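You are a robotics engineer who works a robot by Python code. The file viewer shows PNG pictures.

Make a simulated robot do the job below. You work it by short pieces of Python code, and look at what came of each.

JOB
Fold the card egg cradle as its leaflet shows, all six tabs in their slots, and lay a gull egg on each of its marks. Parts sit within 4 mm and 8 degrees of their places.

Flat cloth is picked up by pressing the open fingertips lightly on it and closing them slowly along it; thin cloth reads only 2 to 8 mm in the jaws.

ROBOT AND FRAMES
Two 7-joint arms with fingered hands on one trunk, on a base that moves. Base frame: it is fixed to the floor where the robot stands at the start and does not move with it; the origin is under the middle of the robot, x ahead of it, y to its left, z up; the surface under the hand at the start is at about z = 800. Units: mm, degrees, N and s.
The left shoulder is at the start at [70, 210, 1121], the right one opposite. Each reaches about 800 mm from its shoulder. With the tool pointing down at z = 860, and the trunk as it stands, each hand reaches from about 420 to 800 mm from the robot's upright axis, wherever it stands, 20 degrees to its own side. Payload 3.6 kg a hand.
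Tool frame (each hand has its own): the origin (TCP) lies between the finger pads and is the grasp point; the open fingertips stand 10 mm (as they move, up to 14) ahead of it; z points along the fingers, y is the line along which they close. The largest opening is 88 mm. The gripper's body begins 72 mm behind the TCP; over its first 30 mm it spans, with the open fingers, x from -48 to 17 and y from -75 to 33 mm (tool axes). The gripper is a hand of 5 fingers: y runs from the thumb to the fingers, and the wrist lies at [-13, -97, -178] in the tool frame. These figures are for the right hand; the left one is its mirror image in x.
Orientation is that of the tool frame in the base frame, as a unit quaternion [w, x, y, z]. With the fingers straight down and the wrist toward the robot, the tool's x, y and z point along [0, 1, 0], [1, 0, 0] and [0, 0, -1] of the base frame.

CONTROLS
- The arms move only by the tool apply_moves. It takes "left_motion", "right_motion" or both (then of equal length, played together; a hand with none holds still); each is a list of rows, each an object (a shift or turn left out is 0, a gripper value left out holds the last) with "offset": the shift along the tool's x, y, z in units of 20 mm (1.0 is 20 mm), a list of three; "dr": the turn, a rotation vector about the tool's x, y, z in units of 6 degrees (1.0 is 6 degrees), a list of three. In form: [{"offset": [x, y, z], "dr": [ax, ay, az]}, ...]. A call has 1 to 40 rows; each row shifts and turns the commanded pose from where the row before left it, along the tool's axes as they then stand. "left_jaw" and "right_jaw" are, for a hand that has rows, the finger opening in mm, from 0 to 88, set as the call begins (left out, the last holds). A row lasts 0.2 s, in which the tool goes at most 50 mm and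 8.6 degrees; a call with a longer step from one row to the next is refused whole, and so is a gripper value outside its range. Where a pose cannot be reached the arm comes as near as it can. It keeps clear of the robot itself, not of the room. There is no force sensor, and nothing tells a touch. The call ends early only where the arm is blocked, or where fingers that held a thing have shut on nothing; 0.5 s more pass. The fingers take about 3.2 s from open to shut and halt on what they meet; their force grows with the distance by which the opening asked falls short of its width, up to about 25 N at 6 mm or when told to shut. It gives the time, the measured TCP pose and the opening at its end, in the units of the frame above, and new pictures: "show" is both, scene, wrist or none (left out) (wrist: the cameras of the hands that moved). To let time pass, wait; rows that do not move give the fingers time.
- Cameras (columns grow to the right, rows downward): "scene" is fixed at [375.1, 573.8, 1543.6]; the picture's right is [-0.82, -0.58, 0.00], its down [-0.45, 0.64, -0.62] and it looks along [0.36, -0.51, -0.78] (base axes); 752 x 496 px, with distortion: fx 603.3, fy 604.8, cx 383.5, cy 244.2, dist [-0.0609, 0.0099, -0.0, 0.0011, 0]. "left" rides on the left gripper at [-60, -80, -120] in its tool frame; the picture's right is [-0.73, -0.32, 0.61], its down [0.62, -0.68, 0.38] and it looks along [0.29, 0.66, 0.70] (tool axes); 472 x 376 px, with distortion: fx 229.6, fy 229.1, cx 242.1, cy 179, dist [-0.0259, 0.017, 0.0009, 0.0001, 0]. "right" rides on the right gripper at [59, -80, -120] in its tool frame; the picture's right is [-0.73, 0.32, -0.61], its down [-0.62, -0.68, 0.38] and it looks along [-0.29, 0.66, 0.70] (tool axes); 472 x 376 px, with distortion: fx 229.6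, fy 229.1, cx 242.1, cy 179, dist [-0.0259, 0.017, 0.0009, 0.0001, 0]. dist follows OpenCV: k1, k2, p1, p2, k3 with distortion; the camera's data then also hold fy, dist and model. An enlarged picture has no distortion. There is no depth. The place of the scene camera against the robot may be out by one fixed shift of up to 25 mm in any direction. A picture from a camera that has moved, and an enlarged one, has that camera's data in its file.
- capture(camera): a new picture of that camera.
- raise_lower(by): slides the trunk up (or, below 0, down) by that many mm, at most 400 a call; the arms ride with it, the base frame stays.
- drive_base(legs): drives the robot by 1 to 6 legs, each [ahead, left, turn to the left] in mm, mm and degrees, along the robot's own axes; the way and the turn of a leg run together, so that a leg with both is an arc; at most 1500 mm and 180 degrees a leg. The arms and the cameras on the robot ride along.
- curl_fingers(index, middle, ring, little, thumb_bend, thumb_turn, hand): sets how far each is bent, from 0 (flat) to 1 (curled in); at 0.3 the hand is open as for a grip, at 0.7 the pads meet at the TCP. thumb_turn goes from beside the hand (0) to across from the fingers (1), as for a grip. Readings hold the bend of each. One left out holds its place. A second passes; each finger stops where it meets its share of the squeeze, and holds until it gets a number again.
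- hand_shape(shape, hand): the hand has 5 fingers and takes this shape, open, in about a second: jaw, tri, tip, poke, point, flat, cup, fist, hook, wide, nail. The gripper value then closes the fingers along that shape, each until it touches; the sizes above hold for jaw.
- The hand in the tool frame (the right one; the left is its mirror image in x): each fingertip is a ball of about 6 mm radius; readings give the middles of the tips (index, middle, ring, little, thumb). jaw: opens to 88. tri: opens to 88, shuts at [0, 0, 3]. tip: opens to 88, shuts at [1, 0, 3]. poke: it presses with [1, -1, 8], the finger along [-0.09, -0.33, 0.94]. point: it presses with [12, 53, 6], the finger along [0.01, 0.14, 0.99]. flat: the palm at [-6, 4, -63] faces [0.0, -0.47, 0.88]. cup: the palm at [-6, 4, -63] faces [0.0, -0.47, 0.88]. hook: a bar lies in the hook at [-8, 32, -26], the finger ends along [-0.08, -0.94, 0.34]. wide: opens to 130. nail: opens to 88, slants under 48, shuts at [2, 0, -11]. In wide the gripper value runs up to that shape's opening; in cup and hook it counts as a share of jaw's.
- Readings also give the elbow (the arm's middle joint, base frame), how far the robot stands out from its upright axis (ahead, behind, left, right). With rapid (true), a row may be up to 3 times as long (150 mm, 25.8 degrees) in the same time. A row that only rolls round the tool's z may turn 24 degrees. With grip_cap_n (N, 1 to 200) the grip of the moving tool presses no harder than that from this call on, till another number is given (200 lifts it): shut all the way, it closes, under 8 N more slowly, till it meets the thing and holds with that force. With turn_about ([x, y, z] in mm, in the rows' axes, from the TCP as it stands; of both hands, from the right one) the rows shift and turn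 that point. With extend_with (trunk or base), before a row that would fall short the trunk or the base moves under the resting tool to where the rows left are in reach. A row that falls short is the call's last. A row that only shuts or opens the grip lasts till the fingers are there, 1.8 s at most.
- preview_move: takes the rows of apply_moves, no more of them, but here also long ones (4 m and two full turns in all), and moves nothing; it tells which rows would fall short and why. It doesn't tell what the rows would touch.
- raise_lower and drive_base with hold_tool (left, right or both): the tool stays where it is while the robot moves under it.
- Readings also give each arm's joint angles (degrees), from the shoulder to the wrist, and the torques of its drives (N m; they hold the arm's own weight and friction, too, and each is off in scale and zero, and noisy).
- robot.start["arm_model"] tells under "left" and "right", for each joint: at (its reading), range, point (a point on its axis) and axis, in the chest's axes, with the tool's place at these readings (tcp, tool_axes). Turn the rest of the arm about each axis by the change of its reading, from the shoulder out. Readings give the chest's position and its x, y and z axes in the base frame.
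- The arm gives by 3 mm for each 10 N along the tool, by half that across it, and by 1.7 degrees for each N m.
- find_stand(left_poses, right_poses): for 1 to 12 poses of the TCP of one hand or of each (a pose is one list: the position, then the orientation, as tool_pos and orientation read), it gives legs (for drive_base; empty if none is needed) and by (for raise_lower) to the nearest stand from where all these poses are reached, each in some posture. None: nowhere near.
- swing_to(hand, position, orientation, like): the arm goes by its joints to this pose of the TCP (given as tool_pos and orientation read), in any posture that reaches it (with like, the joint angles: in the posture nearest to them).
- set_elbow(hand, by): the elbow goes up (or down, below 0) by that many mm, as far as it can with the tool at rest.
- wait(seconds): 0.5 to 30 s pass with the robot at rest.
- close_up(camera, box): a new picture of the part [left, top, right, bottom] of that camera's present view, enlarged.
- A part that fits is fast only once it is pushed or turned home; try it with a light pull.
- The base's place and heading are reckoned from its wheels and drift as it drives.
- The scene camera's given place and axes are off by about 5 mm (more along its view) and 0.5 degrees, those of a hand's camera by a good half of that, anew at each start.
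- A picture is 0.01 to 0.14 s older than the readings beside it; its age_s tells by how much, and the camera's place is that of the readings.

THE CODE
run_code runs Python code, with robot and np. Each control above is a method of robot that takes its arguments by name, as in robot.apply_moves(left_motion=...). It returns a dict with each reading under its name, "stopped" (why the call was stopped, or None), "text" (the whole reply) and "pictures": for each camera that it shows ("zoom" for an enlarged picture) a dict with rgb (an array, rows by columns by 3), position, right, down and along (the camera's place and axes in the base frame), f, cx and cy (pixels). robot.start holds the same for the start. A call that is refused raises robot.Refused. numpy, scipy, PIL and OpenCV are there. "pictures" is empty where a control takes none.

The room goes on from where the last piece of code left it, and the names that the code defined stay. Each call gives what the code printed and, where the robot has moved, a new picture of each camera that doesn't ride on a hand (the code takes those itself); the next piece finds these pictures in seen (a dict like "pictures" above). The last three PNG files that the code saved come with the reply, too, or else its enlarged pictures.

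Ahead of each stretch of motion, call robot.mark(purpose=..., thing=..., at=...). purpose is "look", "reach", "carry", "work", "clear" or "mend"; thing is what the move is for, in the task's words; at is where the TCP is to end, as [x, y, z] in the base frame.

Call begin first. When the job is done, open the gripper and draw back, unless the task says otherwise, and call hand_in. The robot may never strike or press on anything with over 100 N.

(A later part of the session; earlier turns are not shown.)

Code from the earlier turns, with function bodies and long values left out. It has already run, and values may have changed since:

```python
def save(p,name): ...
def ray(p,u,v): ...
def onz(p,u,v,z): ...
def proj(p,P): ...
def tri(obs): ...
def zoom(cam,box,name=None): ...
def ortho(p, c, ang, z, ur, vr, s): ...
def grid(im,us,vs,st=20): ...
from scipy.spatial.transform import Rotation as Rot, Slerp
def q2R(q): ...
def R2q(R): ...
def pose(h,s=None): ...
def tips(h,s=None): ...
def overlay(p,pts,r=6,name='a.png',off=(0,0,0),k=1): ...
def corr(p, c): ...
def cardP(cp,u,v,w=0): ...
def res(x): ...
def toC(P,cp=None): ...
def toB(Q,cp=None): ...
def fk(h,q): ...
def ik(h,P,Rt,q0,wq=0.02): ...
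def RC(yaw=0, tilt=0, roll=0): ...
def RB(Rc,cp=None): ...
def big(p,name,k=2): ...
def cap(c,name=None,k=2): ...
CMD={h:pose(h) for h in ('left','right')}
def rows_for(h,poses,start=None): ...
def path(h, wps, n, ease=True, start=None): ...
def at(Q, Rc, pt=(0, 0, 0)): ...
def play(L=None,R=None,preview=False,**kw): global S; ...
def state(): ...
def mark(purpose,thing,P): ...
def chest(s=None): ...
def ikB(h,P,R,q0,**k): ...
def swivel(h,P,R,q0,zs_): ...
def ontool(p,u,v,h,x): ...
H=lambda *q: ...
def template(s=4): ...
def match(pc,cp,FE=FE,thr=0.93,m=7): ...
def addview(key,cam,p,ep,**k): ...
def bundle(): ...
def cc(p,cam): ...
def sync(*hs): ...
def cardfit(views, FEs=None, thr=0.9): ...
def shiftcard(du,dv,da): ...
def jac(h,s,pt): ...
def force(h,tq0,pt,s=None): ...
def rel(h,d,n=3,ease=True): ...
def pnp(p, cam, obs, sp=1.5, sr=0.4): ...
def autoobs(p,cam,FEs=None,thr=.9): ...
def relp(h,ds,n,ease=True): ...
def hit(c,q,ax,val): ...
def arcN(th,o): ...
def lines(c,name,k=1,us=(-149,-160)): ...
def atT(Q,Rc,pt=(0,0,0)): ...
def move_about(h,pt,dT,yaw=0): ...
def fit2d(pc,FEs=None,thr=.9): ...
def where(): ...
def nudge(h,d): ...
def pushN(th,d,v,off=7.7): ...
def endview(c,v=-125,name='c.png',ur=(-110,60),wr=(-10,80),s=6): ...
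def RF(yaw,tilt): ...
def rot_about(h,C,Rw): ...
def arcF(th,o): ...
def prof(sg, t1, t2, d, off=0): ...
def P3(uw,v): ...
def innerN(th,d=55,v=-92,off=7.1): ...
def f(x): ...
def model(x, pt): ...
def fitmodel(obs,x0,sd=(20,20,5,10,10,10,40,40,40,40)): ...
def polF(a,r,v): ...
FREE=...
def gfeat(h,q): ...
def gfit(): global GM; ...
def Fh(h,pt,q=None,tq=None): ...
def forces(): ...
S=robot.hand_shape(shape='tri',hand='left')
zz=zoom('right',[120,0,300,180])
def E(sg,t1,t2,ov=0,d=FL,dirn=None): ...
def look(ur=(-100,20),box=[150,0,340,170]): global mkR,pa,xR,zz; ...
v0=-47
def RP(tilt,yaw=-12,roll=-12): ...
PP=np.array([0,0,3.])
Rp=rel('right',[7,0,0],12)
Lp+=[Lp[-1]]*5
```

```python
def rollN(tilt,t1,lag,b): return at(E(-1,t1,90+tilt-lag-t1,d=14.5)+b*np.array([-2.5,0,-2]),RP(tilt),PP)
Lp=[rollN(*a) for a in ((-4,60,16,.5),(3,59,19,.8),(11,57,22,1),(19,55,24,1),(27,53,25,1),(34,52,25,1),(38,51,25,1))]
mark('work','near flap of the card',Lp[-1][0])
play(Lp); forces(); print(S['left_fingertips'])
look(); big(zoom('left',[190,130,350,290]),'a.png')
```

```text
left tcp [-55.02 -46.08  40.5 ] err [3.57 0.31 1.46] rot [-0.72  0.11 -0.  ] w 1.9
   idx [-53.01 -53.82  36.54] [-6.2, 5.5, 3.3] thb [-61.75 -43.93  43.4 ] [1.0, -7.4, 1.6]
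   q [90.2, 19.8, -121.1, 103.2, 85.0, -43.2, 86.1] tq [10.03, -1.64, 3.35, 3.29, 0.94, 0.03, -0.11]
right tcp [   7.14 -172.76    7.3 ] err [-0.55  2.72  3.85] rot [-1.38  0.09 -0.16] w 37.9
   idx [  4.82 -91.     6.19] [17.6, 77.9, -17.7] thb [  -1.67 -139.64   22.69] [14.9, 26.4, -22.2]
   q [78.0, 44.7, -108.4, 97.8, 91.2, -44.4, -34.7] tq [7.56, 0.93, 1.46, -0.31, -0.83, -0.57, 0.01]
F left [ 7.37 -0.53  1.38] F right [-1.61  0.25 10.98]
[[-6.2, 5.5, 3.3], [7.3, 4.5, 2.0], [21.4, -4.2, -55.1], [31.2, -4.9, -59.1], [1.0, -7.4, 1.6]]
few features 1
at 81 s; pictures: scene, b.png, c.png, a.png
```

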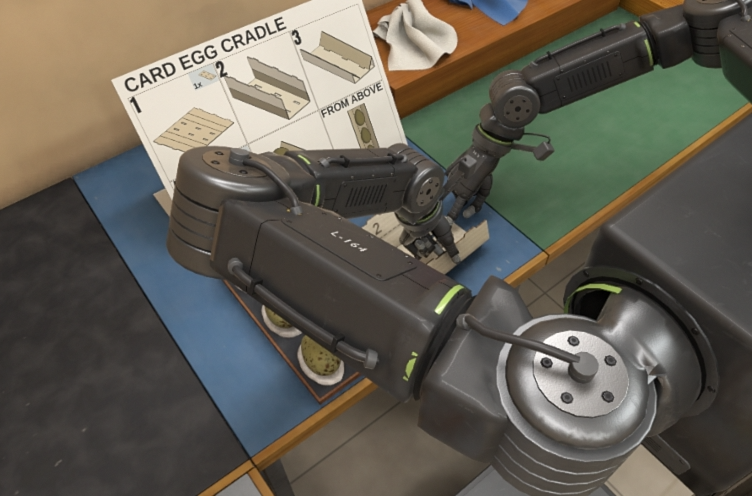

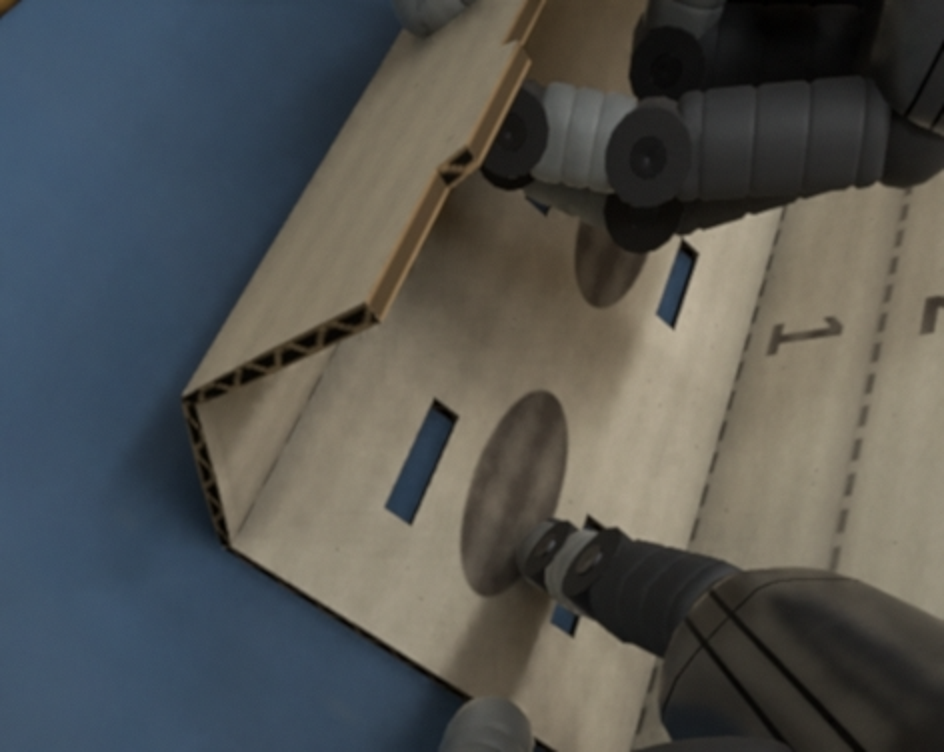

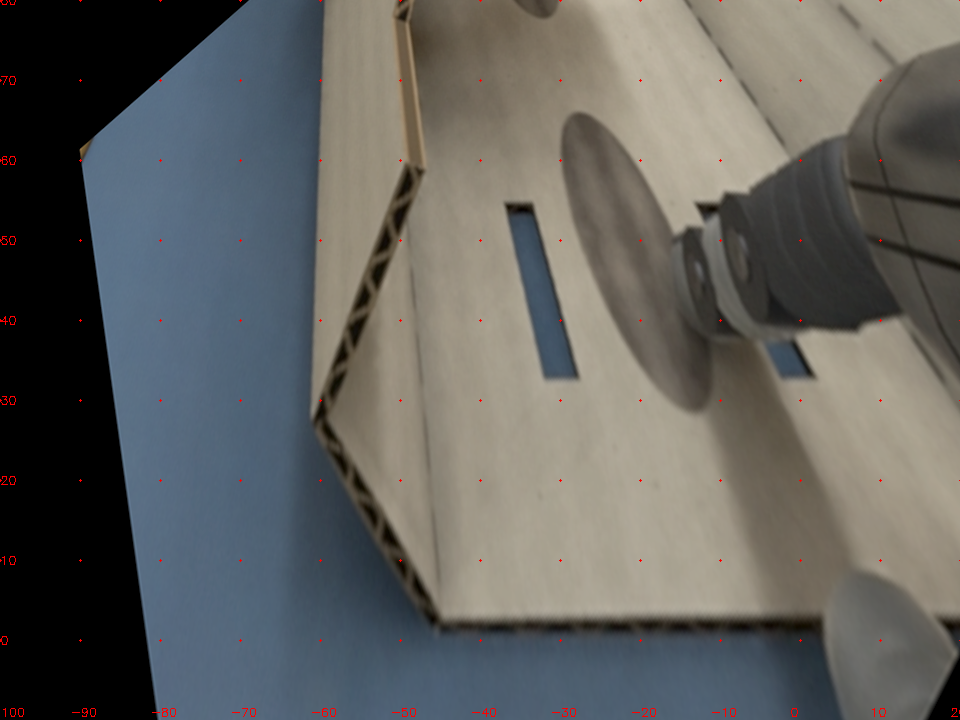

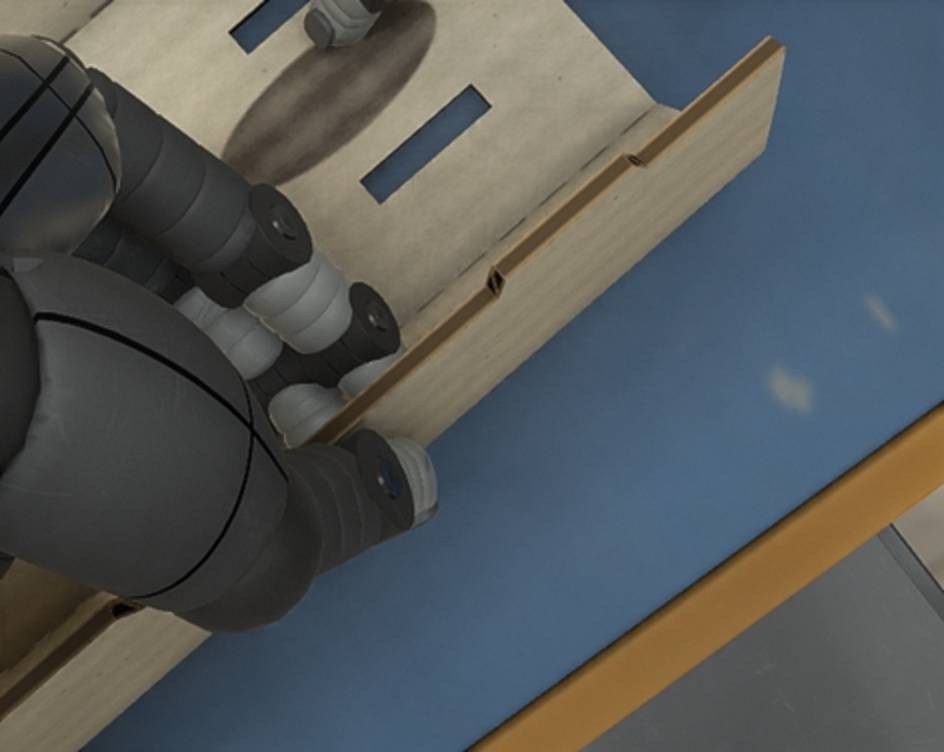

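```python
def rollN(tilt,t1,lag): return at(E(-1,t1,90+tilt-lag-t1,d=14.5)+np.array([-3.5,0,-2.5]),RP(tilt),PP)
Lp=[rollN(*a) for a in ((42,50.5,22),(49,50,20),(56,49,18),(62,48,18),(66,48,18))]
r=robot.preview_move(left_motion=rows_for('left',Lp)); print(r['text'][:300])
if r['text'].startswith('every'):
    mark('work','near flap of the card',Lp[-1][0])
    play(Lp); forces(); print(S['left_fingertips'])
    look(); big(zoom('left',[190,130,350,290]),'a.png')
```

```text
every row is in reach
left fingertips at the last pose, as now bent (base frame): [[585.0, 54.0, 827.0], [587.0, 66.0, 824.0], [639.0, 82.0, 848.0], [643.0, 92.0, 848.0], [583.0, 63.0, 836.0]]
left tcp [-50.32 -47.4   33.9 ] err [ 2.15 -1.01  1.98] rot [-0.23  0.08 -0.25] w 0.8
   idx [-50.61 -55.35  32.44] [-7.2, 2.8, 2.4] thb [-56.05 -45.8   41.6 ] [0.1, -9.5, 2.1]
   q [76.9, 16.0, -110.5, 74.9, 121.3, -64.2, 52.2] tq [10.98, -1.62, 2.13, 1.13, -0.15, -0.31, -0.11]
right tcp [   6.85 -172.83    7.3 ] err [-0.84  2.66  3.85] rot [-1.51  0.02 -0.04] w 37.9
   idx [  4.68 -91.06   6.35] [17.6, 77.9, -17.7] thb [  -1.94 -139.72   22.74] [14.9, 26.4, -22.2]
   q [78.0, 44.7, -108.4, 97.8, 91.2, -44.5, -34.6] tq [8.04, 1.2, 1.42, -0.6, -0.78, -0.55, 0.01]
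F left [3.51 0.05 6.37] F right [-1.66  0.81 10.27]
[[-7.2, 2.8, 2.4], [6.5, 1.7, 0.9], [21.4, -4.2, -55.1], [31.2, -4.9, -59.1], [0.1, -9.5, 2.1]]
few features 0
at 82 s; pictures: scene, b.png, c.png, a.png
```

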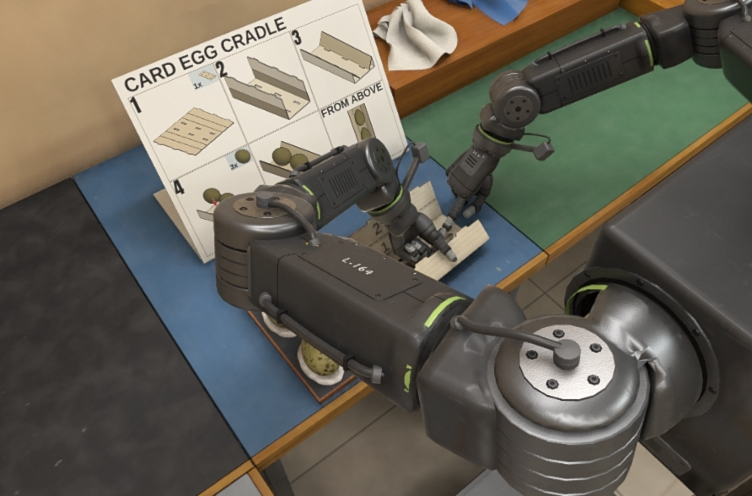

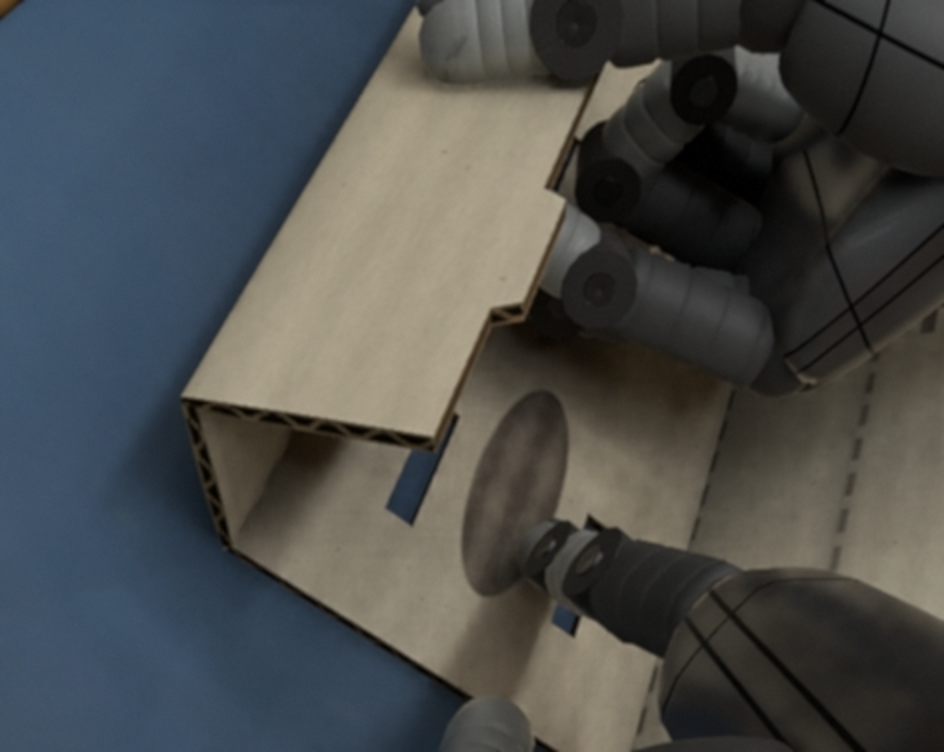

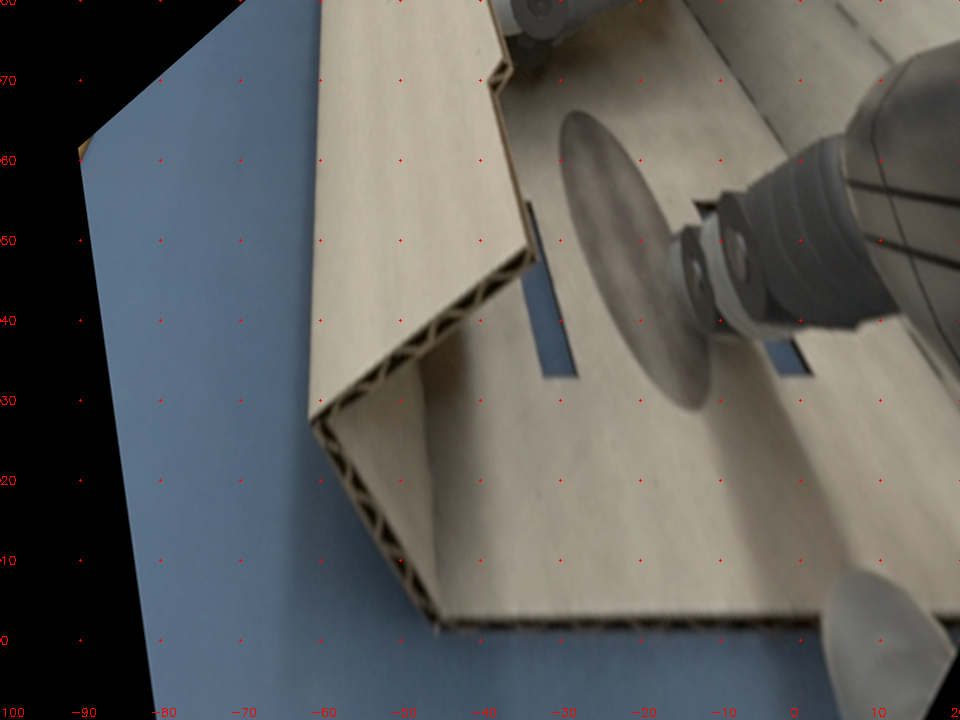

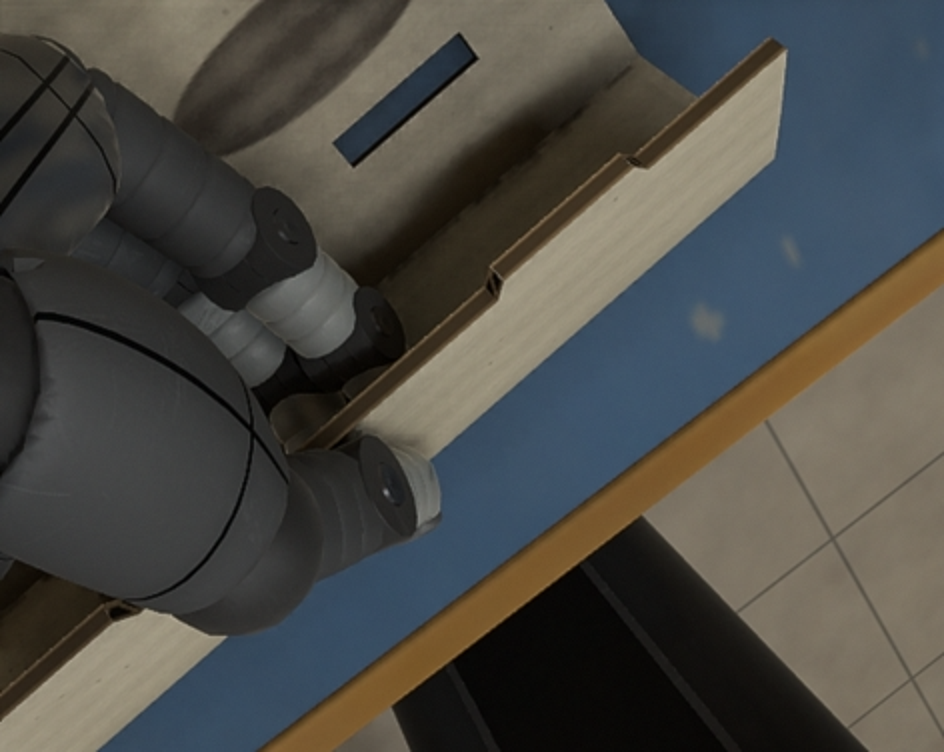

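```python
shiftcard(-2.6,0.8,0)
Lp=[at(E(-1,t1,A-t1,d=d),RP(t,y),PP) for t,y,t1,A,d in ((62,-12,56,138,14),(55,-12,58,131,14.5),(47,-12,58,122,16),(39,-12,58,114,20),(31,-13,58,108,26),(23,-14,58,104,34),(15,-15,58,101,42))]
Lp+=[at([u,v0,w],RP(t,y),PP) for u,w,t,y in ((-56,73,7,-16),(-67,73.5,0,-17),(-77,70,-5,-17),(-81,63,-8,-17),(-81,58,-9,-17))]
r=robot.preview_move(left_motion=rows_for('left',Lp)); print(r['text'][:300])
if r['text'].startswith('every'):
    mark('reach','near flap of the card',Lp[-1][0])
    play(Lp,left_jaw=15); forces(); print(S['left_fingertips'],toC(tips('left')[1]))
    look(); big(zoom('left',[190,130,350,290]),'a.png')
```

```text
every row is in reach
left fingertips at the last pose, as now bent (base frame): [[555.0, 60.0, 858.0], [561.0, 73.0, 858.0], [561.0, 100.0, 909.0], [565.0, 109.0, 911.0], [549.0, 72.0, 856.0]]
left tcp [-79.63 -48.38  60.2 ] err [ 1.65 -1.98 -0.73] rot [-0.06  0.01  0.34] w 16.5
   idx [-69.21 -59.49  59.98] [-7.0, 13.1, 3.4] thb [-92.46 -44.03  56.13] [0.6, -14.0, 1.9]
   q [88.6, 13.2, -128.9, 130.8, 14.6, -79.5, 130.8] tq [10.27, -0.68, 2.75, 1.19, -0.3, -0.17, 0.06]
right tcp [   9.25 -173.67    7.4 ] err [-1.03  2.61  3.95] rot [-1.51  0.02 -0.04] w 37.9
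   idx [  7.08 -91.9    6.45] [17.6, 77.9, -17.7] thb [   0.46 -140.56   22.84] [14.9, 26.4, -22.2]
   q [78.1, 44.7, -108.4, 97.7, 91.3, -44.6, -34.6] tq [7.78, 0.76, 1.45, -0.34, -0.77, -0.63, 0.04]
F left [-0.84  0.66  3.84] F right [-1.36  0.45 10.58]
[[-7.0, 13.1, 3.4], [7.0, 13.5, 2.8], [21.2, -4.8, -46.7], [31.0, -6.9, -53.3], [0.6, -14.0, 1.9]] [-64.4  -46.42  58.4 ]
right cam [ 0.22 -0.09 -0.37  0.08  0.09  0.03] card [0.09 0.22 0.18] n 5 max 0.2
at 85 s; pictures: scene, b.png, c.png, a.png
```

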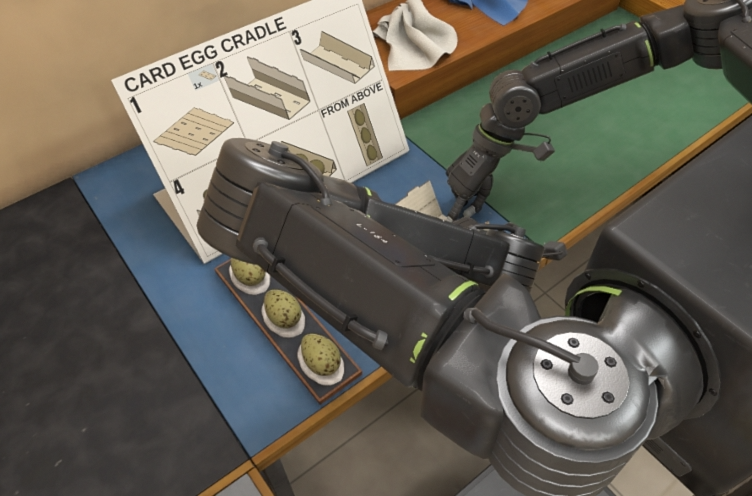

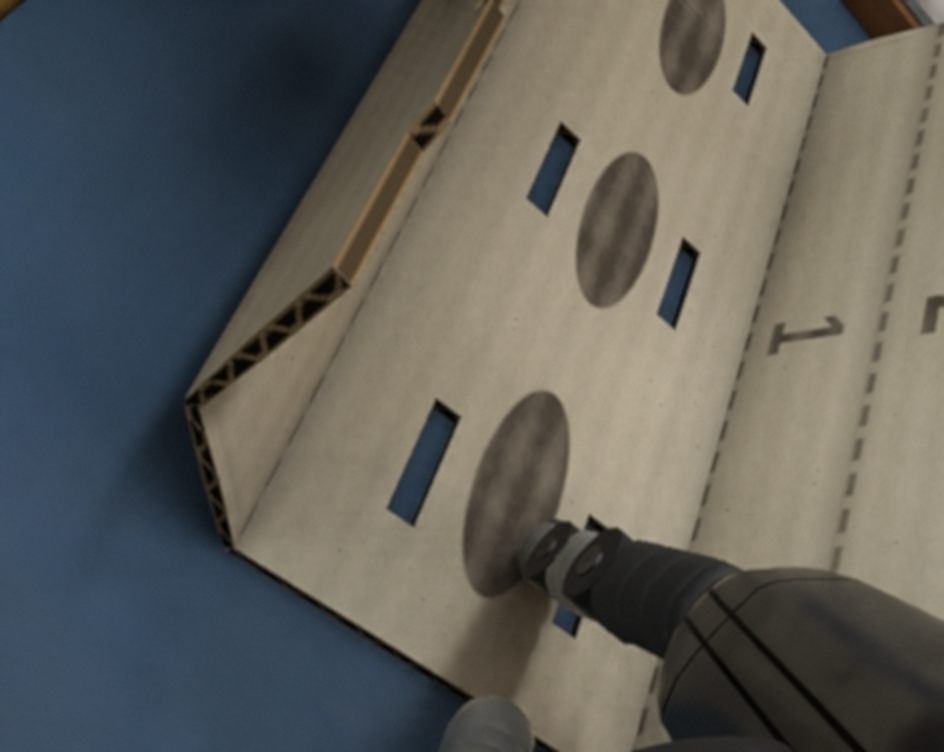

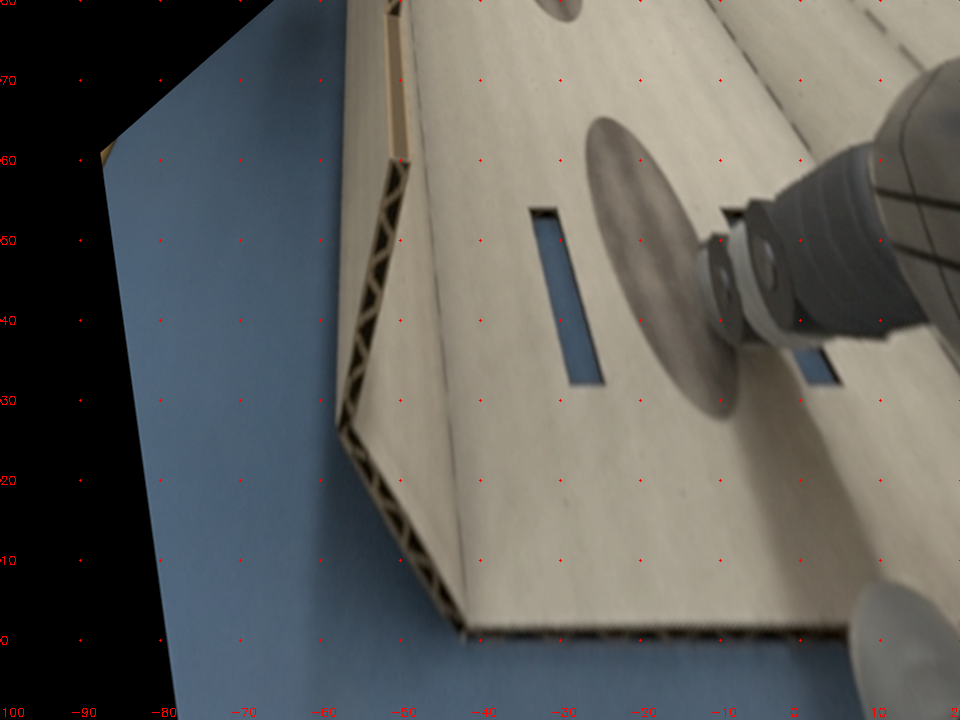

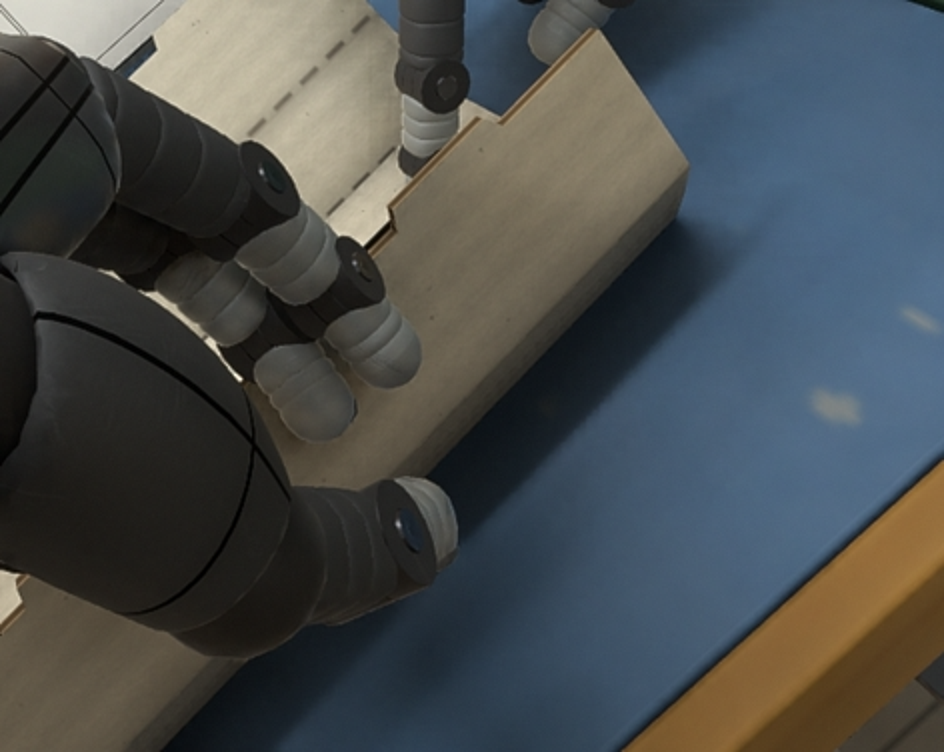

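```python
nudge('left',[1.2,-1.2,-.4])
def face_pose(sg,t1,t2,d,Rc,balls,r=7.0,ex=(0,0)):
    # put the nearest of the balls on the flap's outer face at distance d from crease 2
    b=np.radians(t1+t2); n=np.array([sg*np.sin(b),0,-np.cos(b)])
    B=[Rc@np.array(x) for x in balls]; m=np.mean(B,0); lead=min((x-m)@n for x in B)
    Q=P3(prof(sg,t1,t2,d,-r),v0)-lead*n+np.array([ex[0],0,ex[1]])
    return at(Q,Rc,np.mean(balls,0))
FB=[[-7,13.3,3.2],[7,13.3,3.2]]; v0=-50
plan=[(58,40,-9,-17,-12),(62,42,-9,-17,-12),(70,45,-9,-17,-11),(80,49,-9,-16,-10),(90,53,-9,-15,-8),(97,59,-8,-14,-6),(100,67,-7,-13,-4),(100,76,-6,-12,-2),(99,85,-4,-11,-2),(97,95,-2,-10,-3),(95,105,0,-9,-4),(93,115,2,-8,-5),(92,123,4,-8,-5),(91,129,5,-8,-6)]
Lp=[]
for t1,t2,ti,y,ro in plan:
    d=29-5.85*np.radians(max(0,(t1+t2-102)-(ti+9)))
    Lp.append(face_pose(-1,t1,t2,d,RP(ti,y,ro),FB))
print(d)
r=robot.preview_move(left_motion=rows_for('left',Lp)); print(r['text'][:300])
if r['text'].startswith('every'):
    mark('work','near flap and its three tabs',Lp[-1][0])
    play(Lp); forces(); print(S['left_fingertips'],toC(tips('left')[1]))
    look(ur=(-80,40)); big(zoom('left',[190,130,350,290]),'a.png')
```

```text
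18.3814168308665
every row is in reach
left fingertips at the last pose, as now bent (base frame): [[609.0, 47.0, 825.0], [614.0, 60.0, 823.0], [608.0, 83.0, 873.0], [610.0, 94.0, 877.0], [586.0, 63.0, 827.0]]
left tcp [-32.63 -47.43  31.4 ] err [3.02 0.39 2.01] rot [-0.59  0.22  0.01] w 15.7
   idx [-20.91 -56.48  27.82] [-7.0, 13.1, 3.4] thb [-46.55 -45.1   30.51] [0.6, -14.0, 1.9]
   q [88.7, 13.3, -124.1, 115.9, 36.0, -67.7, 122.9] tq [7.69, -2.88, 2.83, 2.78, 0.7, 1.04, 0.06]
right tcp [   9.78 -174.68    7.3 ] err [-0.5   1.6   3.85] rot [-1.51  0.02 -0.04] w 37.9
   idx [  7.61 -92.91   6.35] [17.6, 77.9, -17.7] thb [   0.99 -141.57   22.74] [14.9, 26.4, -22.2]
   q [78.0, 44.7, -108.4, 97.7, 91.3, -44.5, -34.7] tq [8.08, 0.6, 1.35, -0.36, -0.83, -0.47, 0.03]
F left [5.35 2.56 8.02] F right [-1.98 -0.11 11.14]
[[-7.0, 13.1, 3.4], [6.4, 14.9, 4.3], [21.2, -4.8, -46.7], [31.0, -6.9, -53.3], [0.6, -14.0, 1.9]] [-17.48 -43.62  25.29]
few features 0
at 89 s; pictures: scene, b.png, c.png, a.png
```

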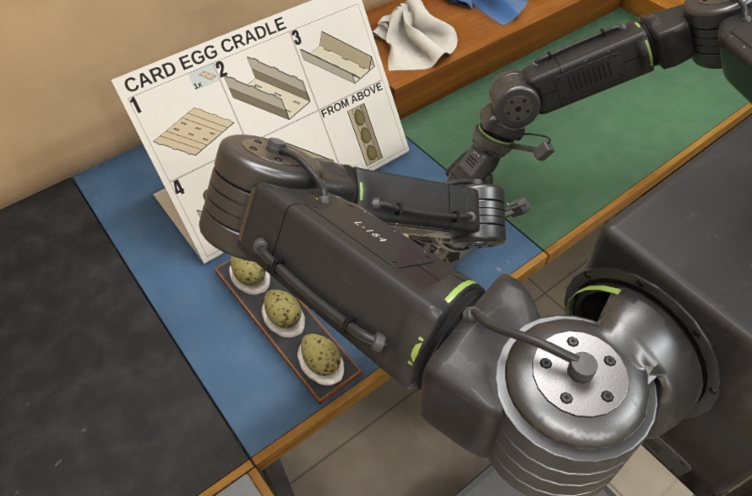

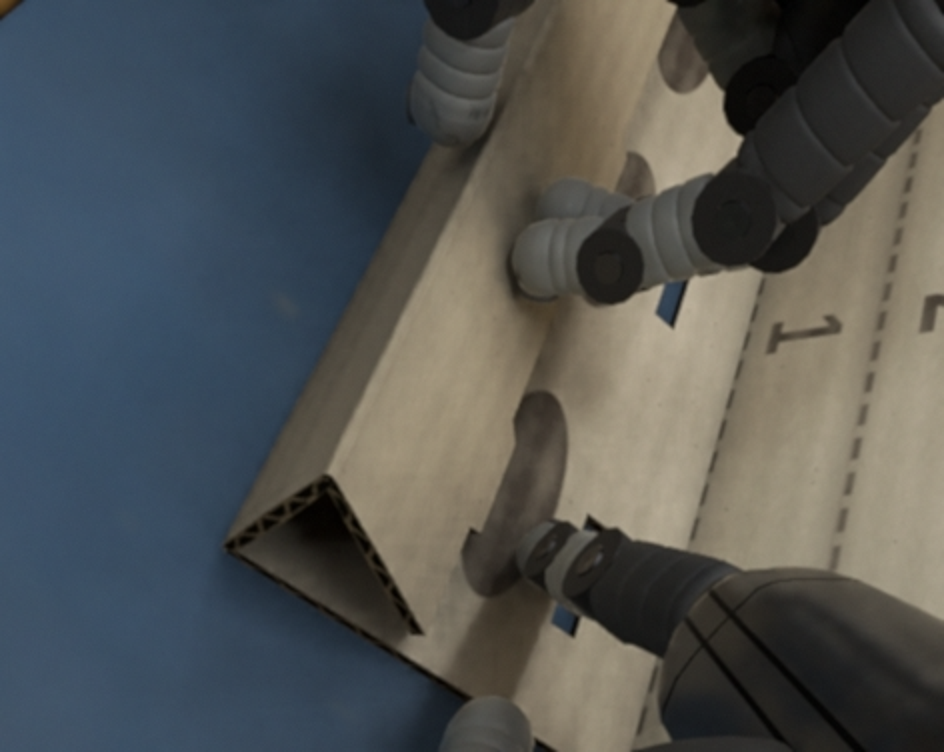

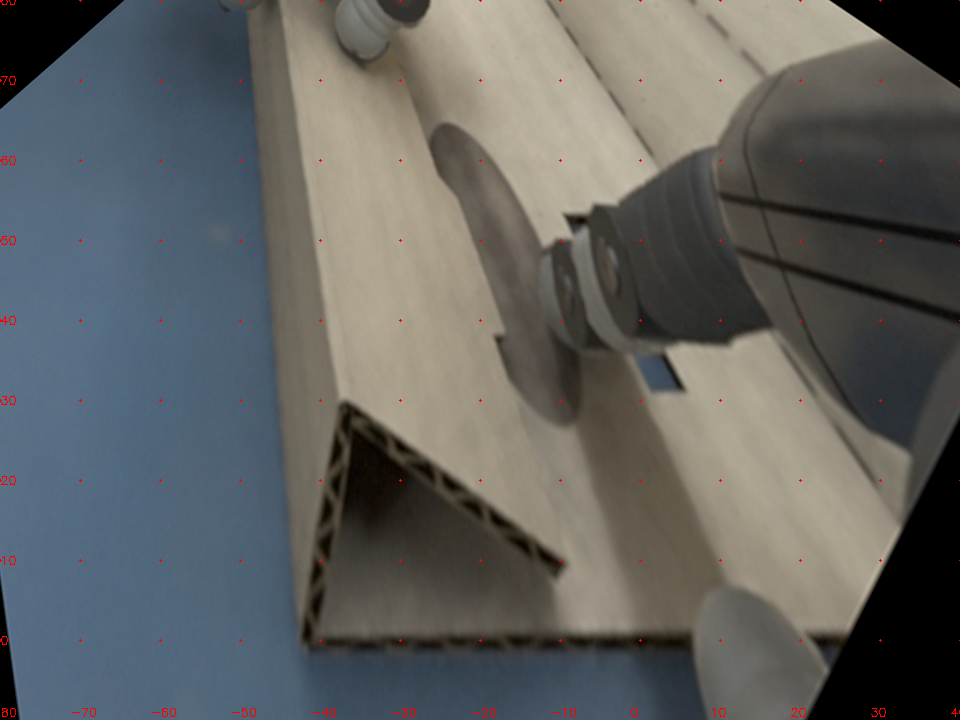

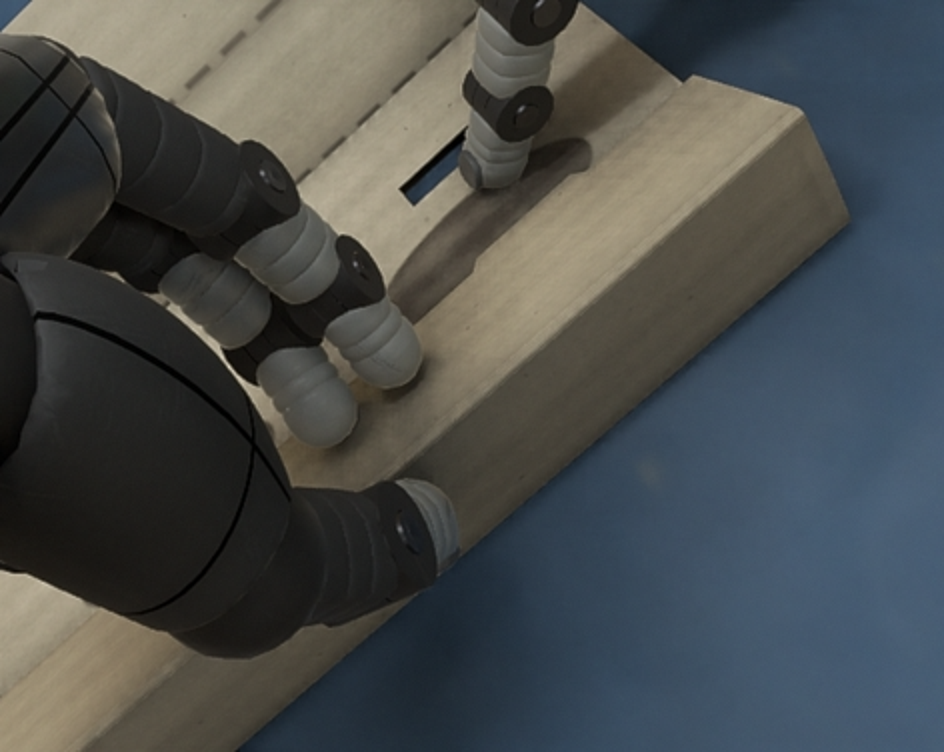

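```python
FM=np.mean(FB,0)
def step(d,dt=0,pt=FM,n=3,h='left'):
    p,R=CMD[h]; c=p+R@pt; Rn=RB(Rot.from_euler('y',dt,degrees=True).as_matrix())@RB(np.eye(3)).T@R
    return path(h,[(c+toB(d)-toB([0,0,0])-Rn@pt,Rn)],n)
Lp=step([-6.3,0,-3],3); mark('work','near flap and its three tabs',Lp[-1][0])
play(Lp); forces(); print(S['left_fingertips'],toC(tips('left')[1]))
def look2(box=[170,60,290,160],ur=(-60,10),s=13):
    global zz
    zz=zoom('right',box); big(zz,'b.png'); endview(cc(zz,'right'),ur=ur,wr=(-10,45),s=s)
look2(); big(zoom('left',[190,130,350,290]),'a.png')
```

```text
left tcp [-40.83 -48.32  29.1 ] err [ 0.88 -0.5   2.05] rot [-0.33  0.23  0.17] w 15.4
   idx [-29.36 -57.41  24.86] [-7.0, 13.1, 3.4] thb [-54.77 -45.94  29.  ] [0.6, -14.0, 1.9]
   q [88.5, 13.7, -123.5, 115.4, 39.1, -65.7, 121.3] tq [8.71, -1.02, 2.16, 2.31, 0.4, 0.54, 0.04]
right tcp [   9.71 -174.8     7.3 ] err [-0.58  1.48  3.85] rot [-1.51  0.02 -0.04] w 37.9
   idx [  7.53 -93.03   6.35] [17.6, 77.9, -17.7] thb [   0.92 -141.69   22.74] [14.9, 26.4, -22.2]
   q [78.0, 44.7, -108.4, 97.7, 91.3, -44.5, -34.6] tq [8.13, 1.62, 1.86, -0.27, -0.72, -0.53, -0.02]
F left [3.27 1.05 7.49] F right [-1.17  1.3   8.81]
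[[-7.0, 13.1, 3.4], [6.9, 12.8, 3.9], [21.2, -4.8, -46.7], [31.0, -6.9, -53.3], [0.6, -14.0, 1.9]] [-27.98 -43.73  22.75]
at 91 s; pictures: scene, b.png, c.png, a.png
```

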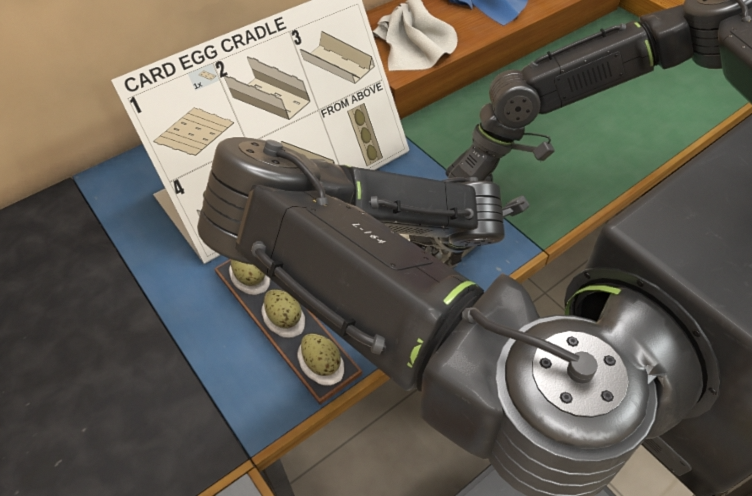

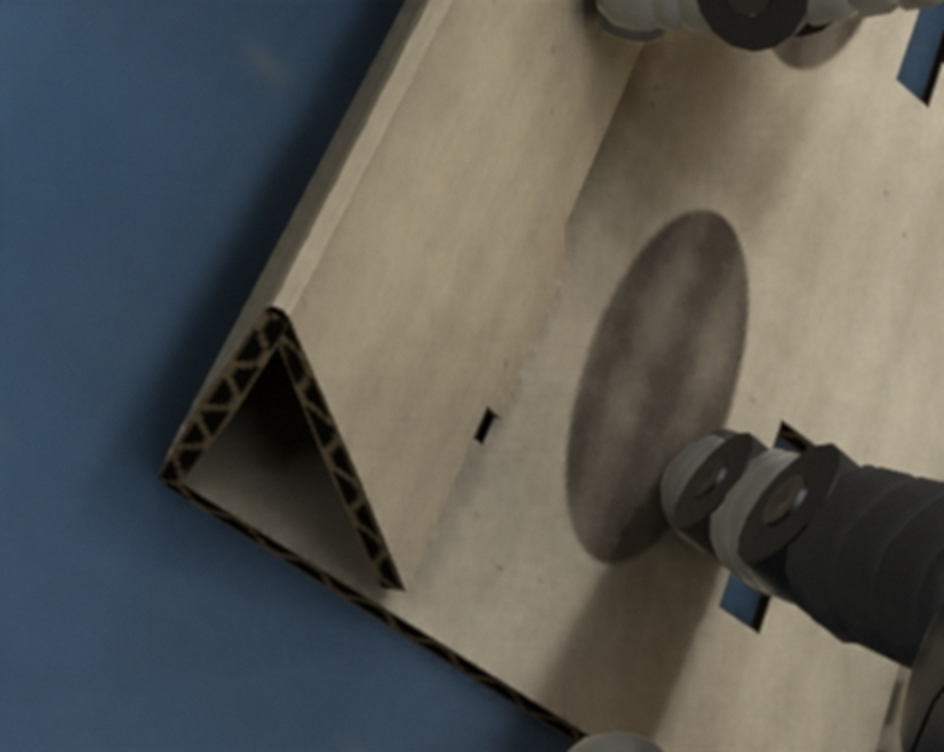

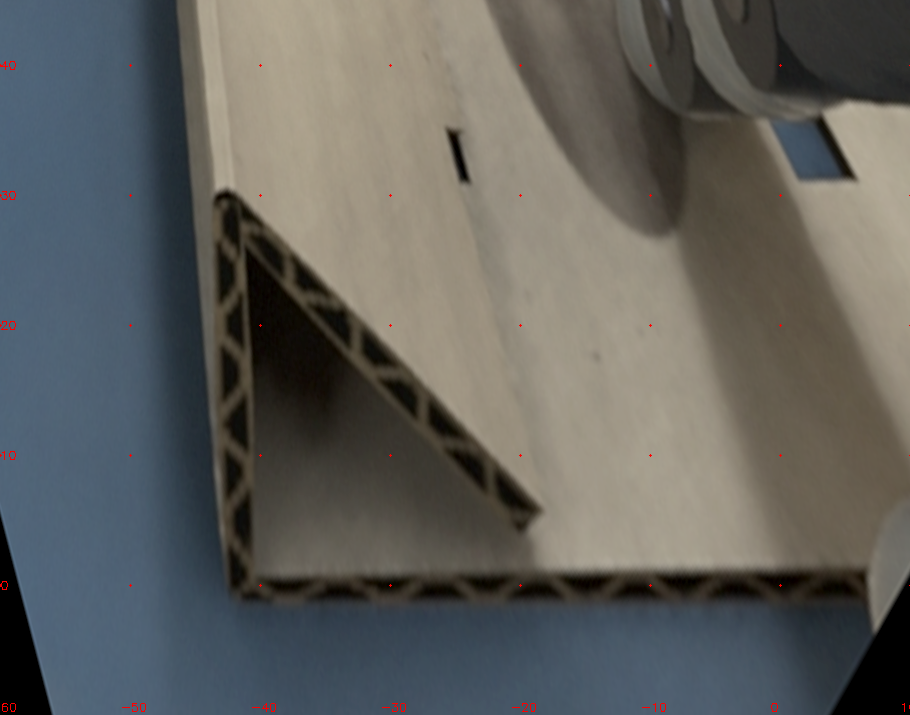

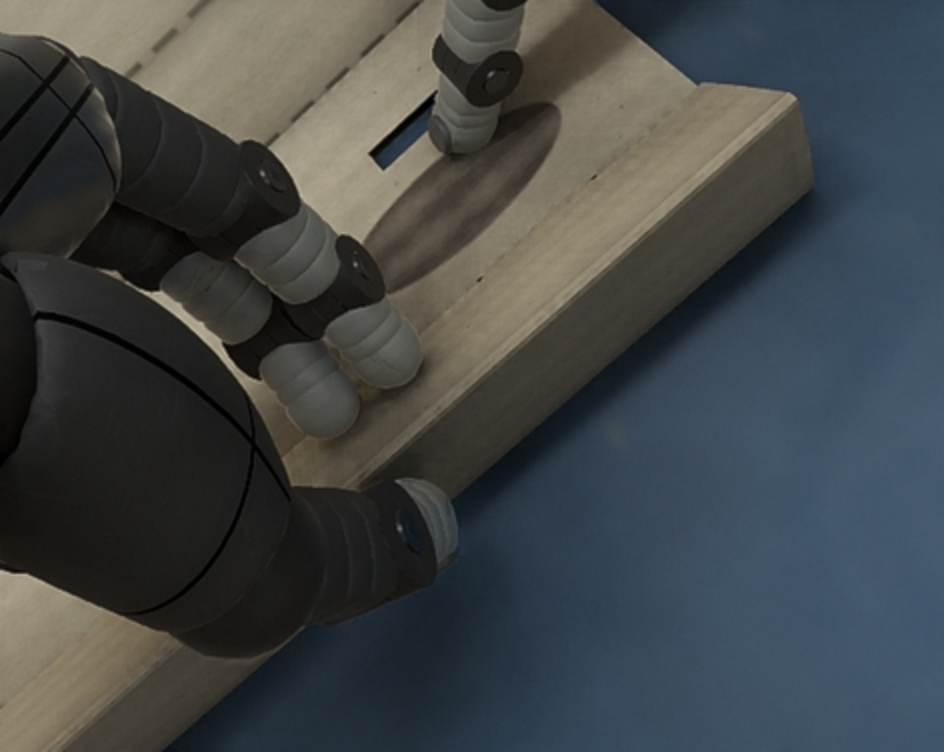

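```python
Lp=step([-1.2,0,-4.5],0); mark('work','three near tabs into their slots',Lp[-1][0])
play(Lp); forces(); print(S['left_fingertips'],toC(tips('left')[1]))
look2(); big(zoom('left',[190,130,350,290]),'a.png')
```

```text
left tcp [-40.95 -47.32  25.2 ] err [1.96 0.5  2.65] rot [-0.26  0.13  0.18] w 16.3
   idx [-29.49 -56.42  20.96] [-7.0, 13.1, 3.4] thb [-54.89 -44.94  25.12] [0.6, -14.0, 1.9]
   q [88.3, 13.2, -124.3, 114.9, 38.5, -65.2, 122.1] tq [8.74, -1.58, 1.91, 2.94, 0.83, 0.63, -0.04]
right tcp [   9.71 -174.8     7.3 ] err [-0.58  1.48  3.85] rot [-1.51  0.02 -0.04] w 37.9
   idx [  7.53 -93.03   6.35] [17.6, 77.9, -17.7] thb [   0.92 -141.69   22.74] [14.9, 26.4, -22.2]
   q [77.9, 44.6, -108.5, 97.6, 91.2, -44.4, -34.7] tq [7.78, 1.19, 1.34, -0.68, -0.71, -0.45, -0.01]
F left [ 5.56 -0.4   6.29] F right [-1.8   0.25 10.68]
[[-7.0, 13.1, 3.4], [6.3, 13.8, 2.7], [21.2, -4.8, -46.7], [31.0, -6.9, -53.3], [0.6, -14.0, 1.9]] [-27.02 -43.35  19.95]
at 92 s; pictures: scene, b.png, c.png, a.png
```

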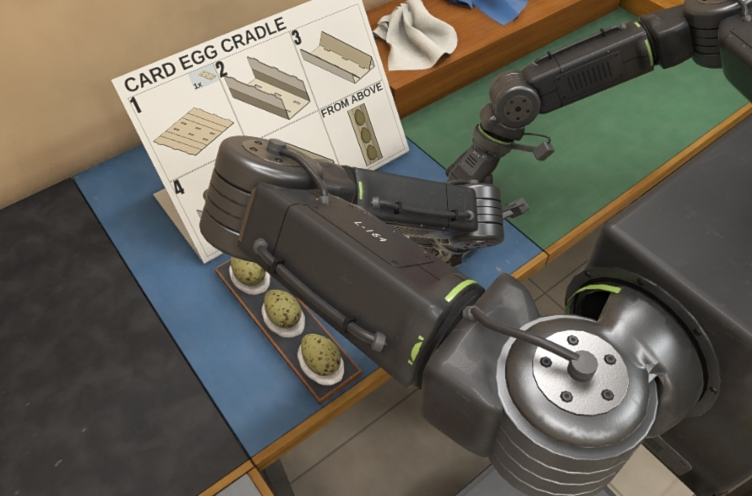

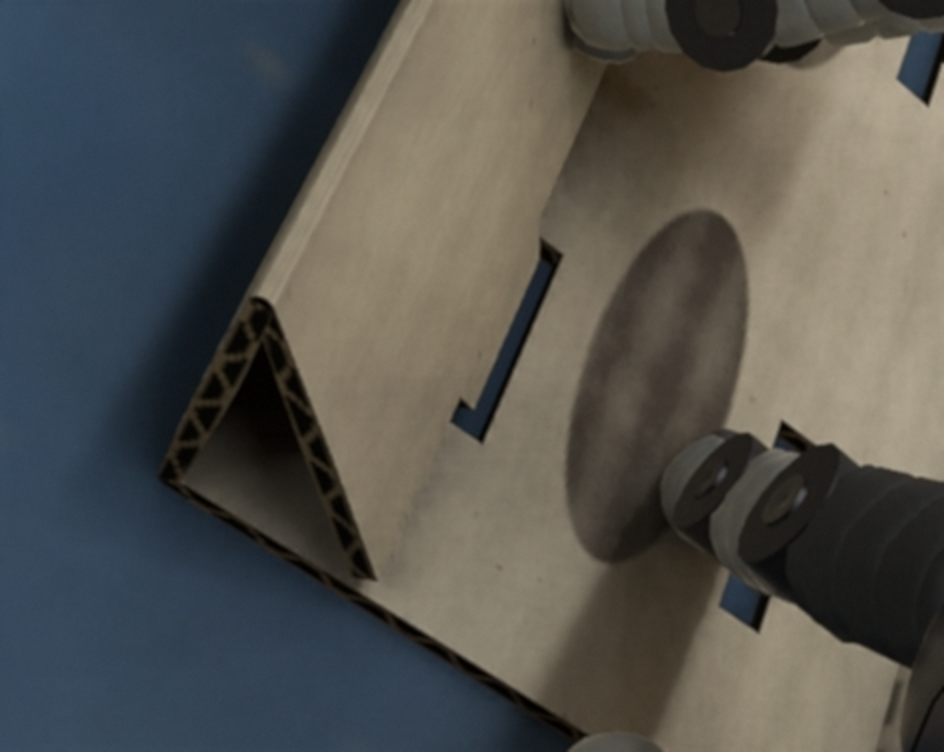

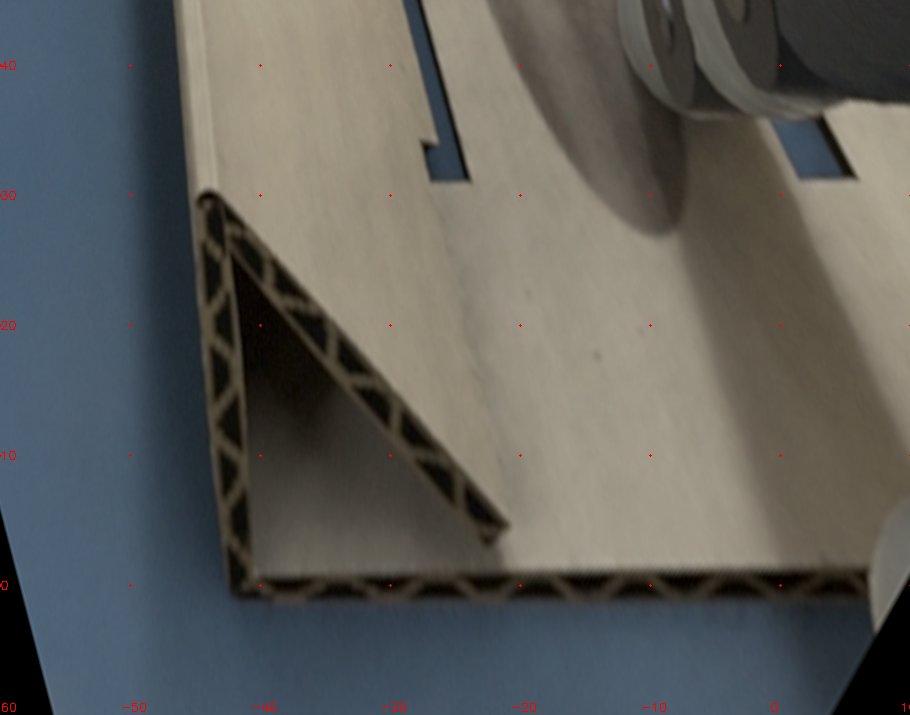

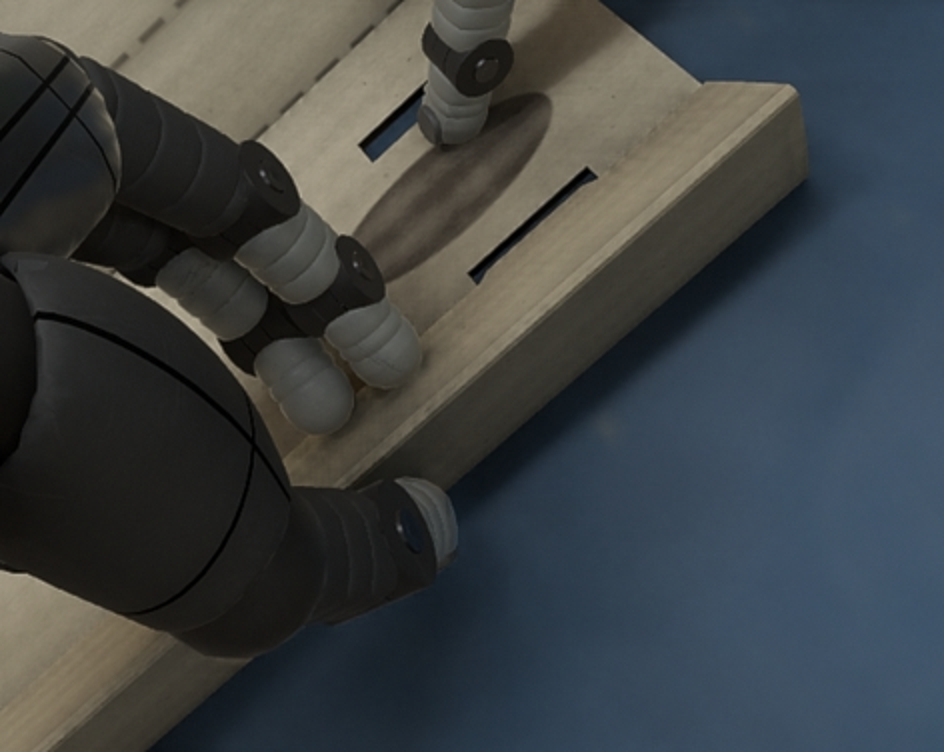

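```python
Lp=step([4,0,-1.5],0); Lp+=[Lp[-1]]; mark('work','three near tabs into their slots',Lp[-1][0])
play(Lp,left_jaw=11); forces(); print(S['left_fingertips'],toC(tips('left')[1]))
look2(); big(zoom('left',[190,130,350,290]),'a.png')
```

```text
left tcp [-39.18 -47.44  24.4 ] err [-0.27  0.38  3.35] rot [-0.2   0.03  0.11] w 16.8
   idx [-28.43 -56.74  22.63] [-7.6, 12.1, 1.1] thb [-53.13 -45.08  24.34] [0.6, -14.0, 1.9]
   q [88.2, 13.4, -124.4, 114.4, 38.5, -64.6, 121.6] tq [9.79, 0.45, 1.4, 0.8, 0.44, -0.1, -0.11]
right tcp [   9.43 -174.96    7.3 ] err [-0.85  1.32  3.85] rot [-1.51  0.02 -0.04] w 37.9
   idx [  7.26 -93.19   6.35] [17.6, 77.9, -17.7] thb [   0.65 -141.85   22.74] [14.9, 26.4, -22.2]
   q [77.9, 44.6, -108.5, 97.6, 91.2, -44.4, -34.6] tq [8.6, 0.55, 1.16, -0.64, -0.77, -0.68, -0.01]
F left [ 0.85 -1.54  7.93] F right [-1.27  1.06 10.14]
[[-7.6, 12.1, 1.1], [8.1, 11.6, 1.9], [21.0, -5.9, -48.7], [30.2, -6.3, -54.2], [0.6, -14.0, 1.9]] [-27.08 -41.3   19.98]
at 93 s; pictures: scene, b.png, c.png, a.png
```

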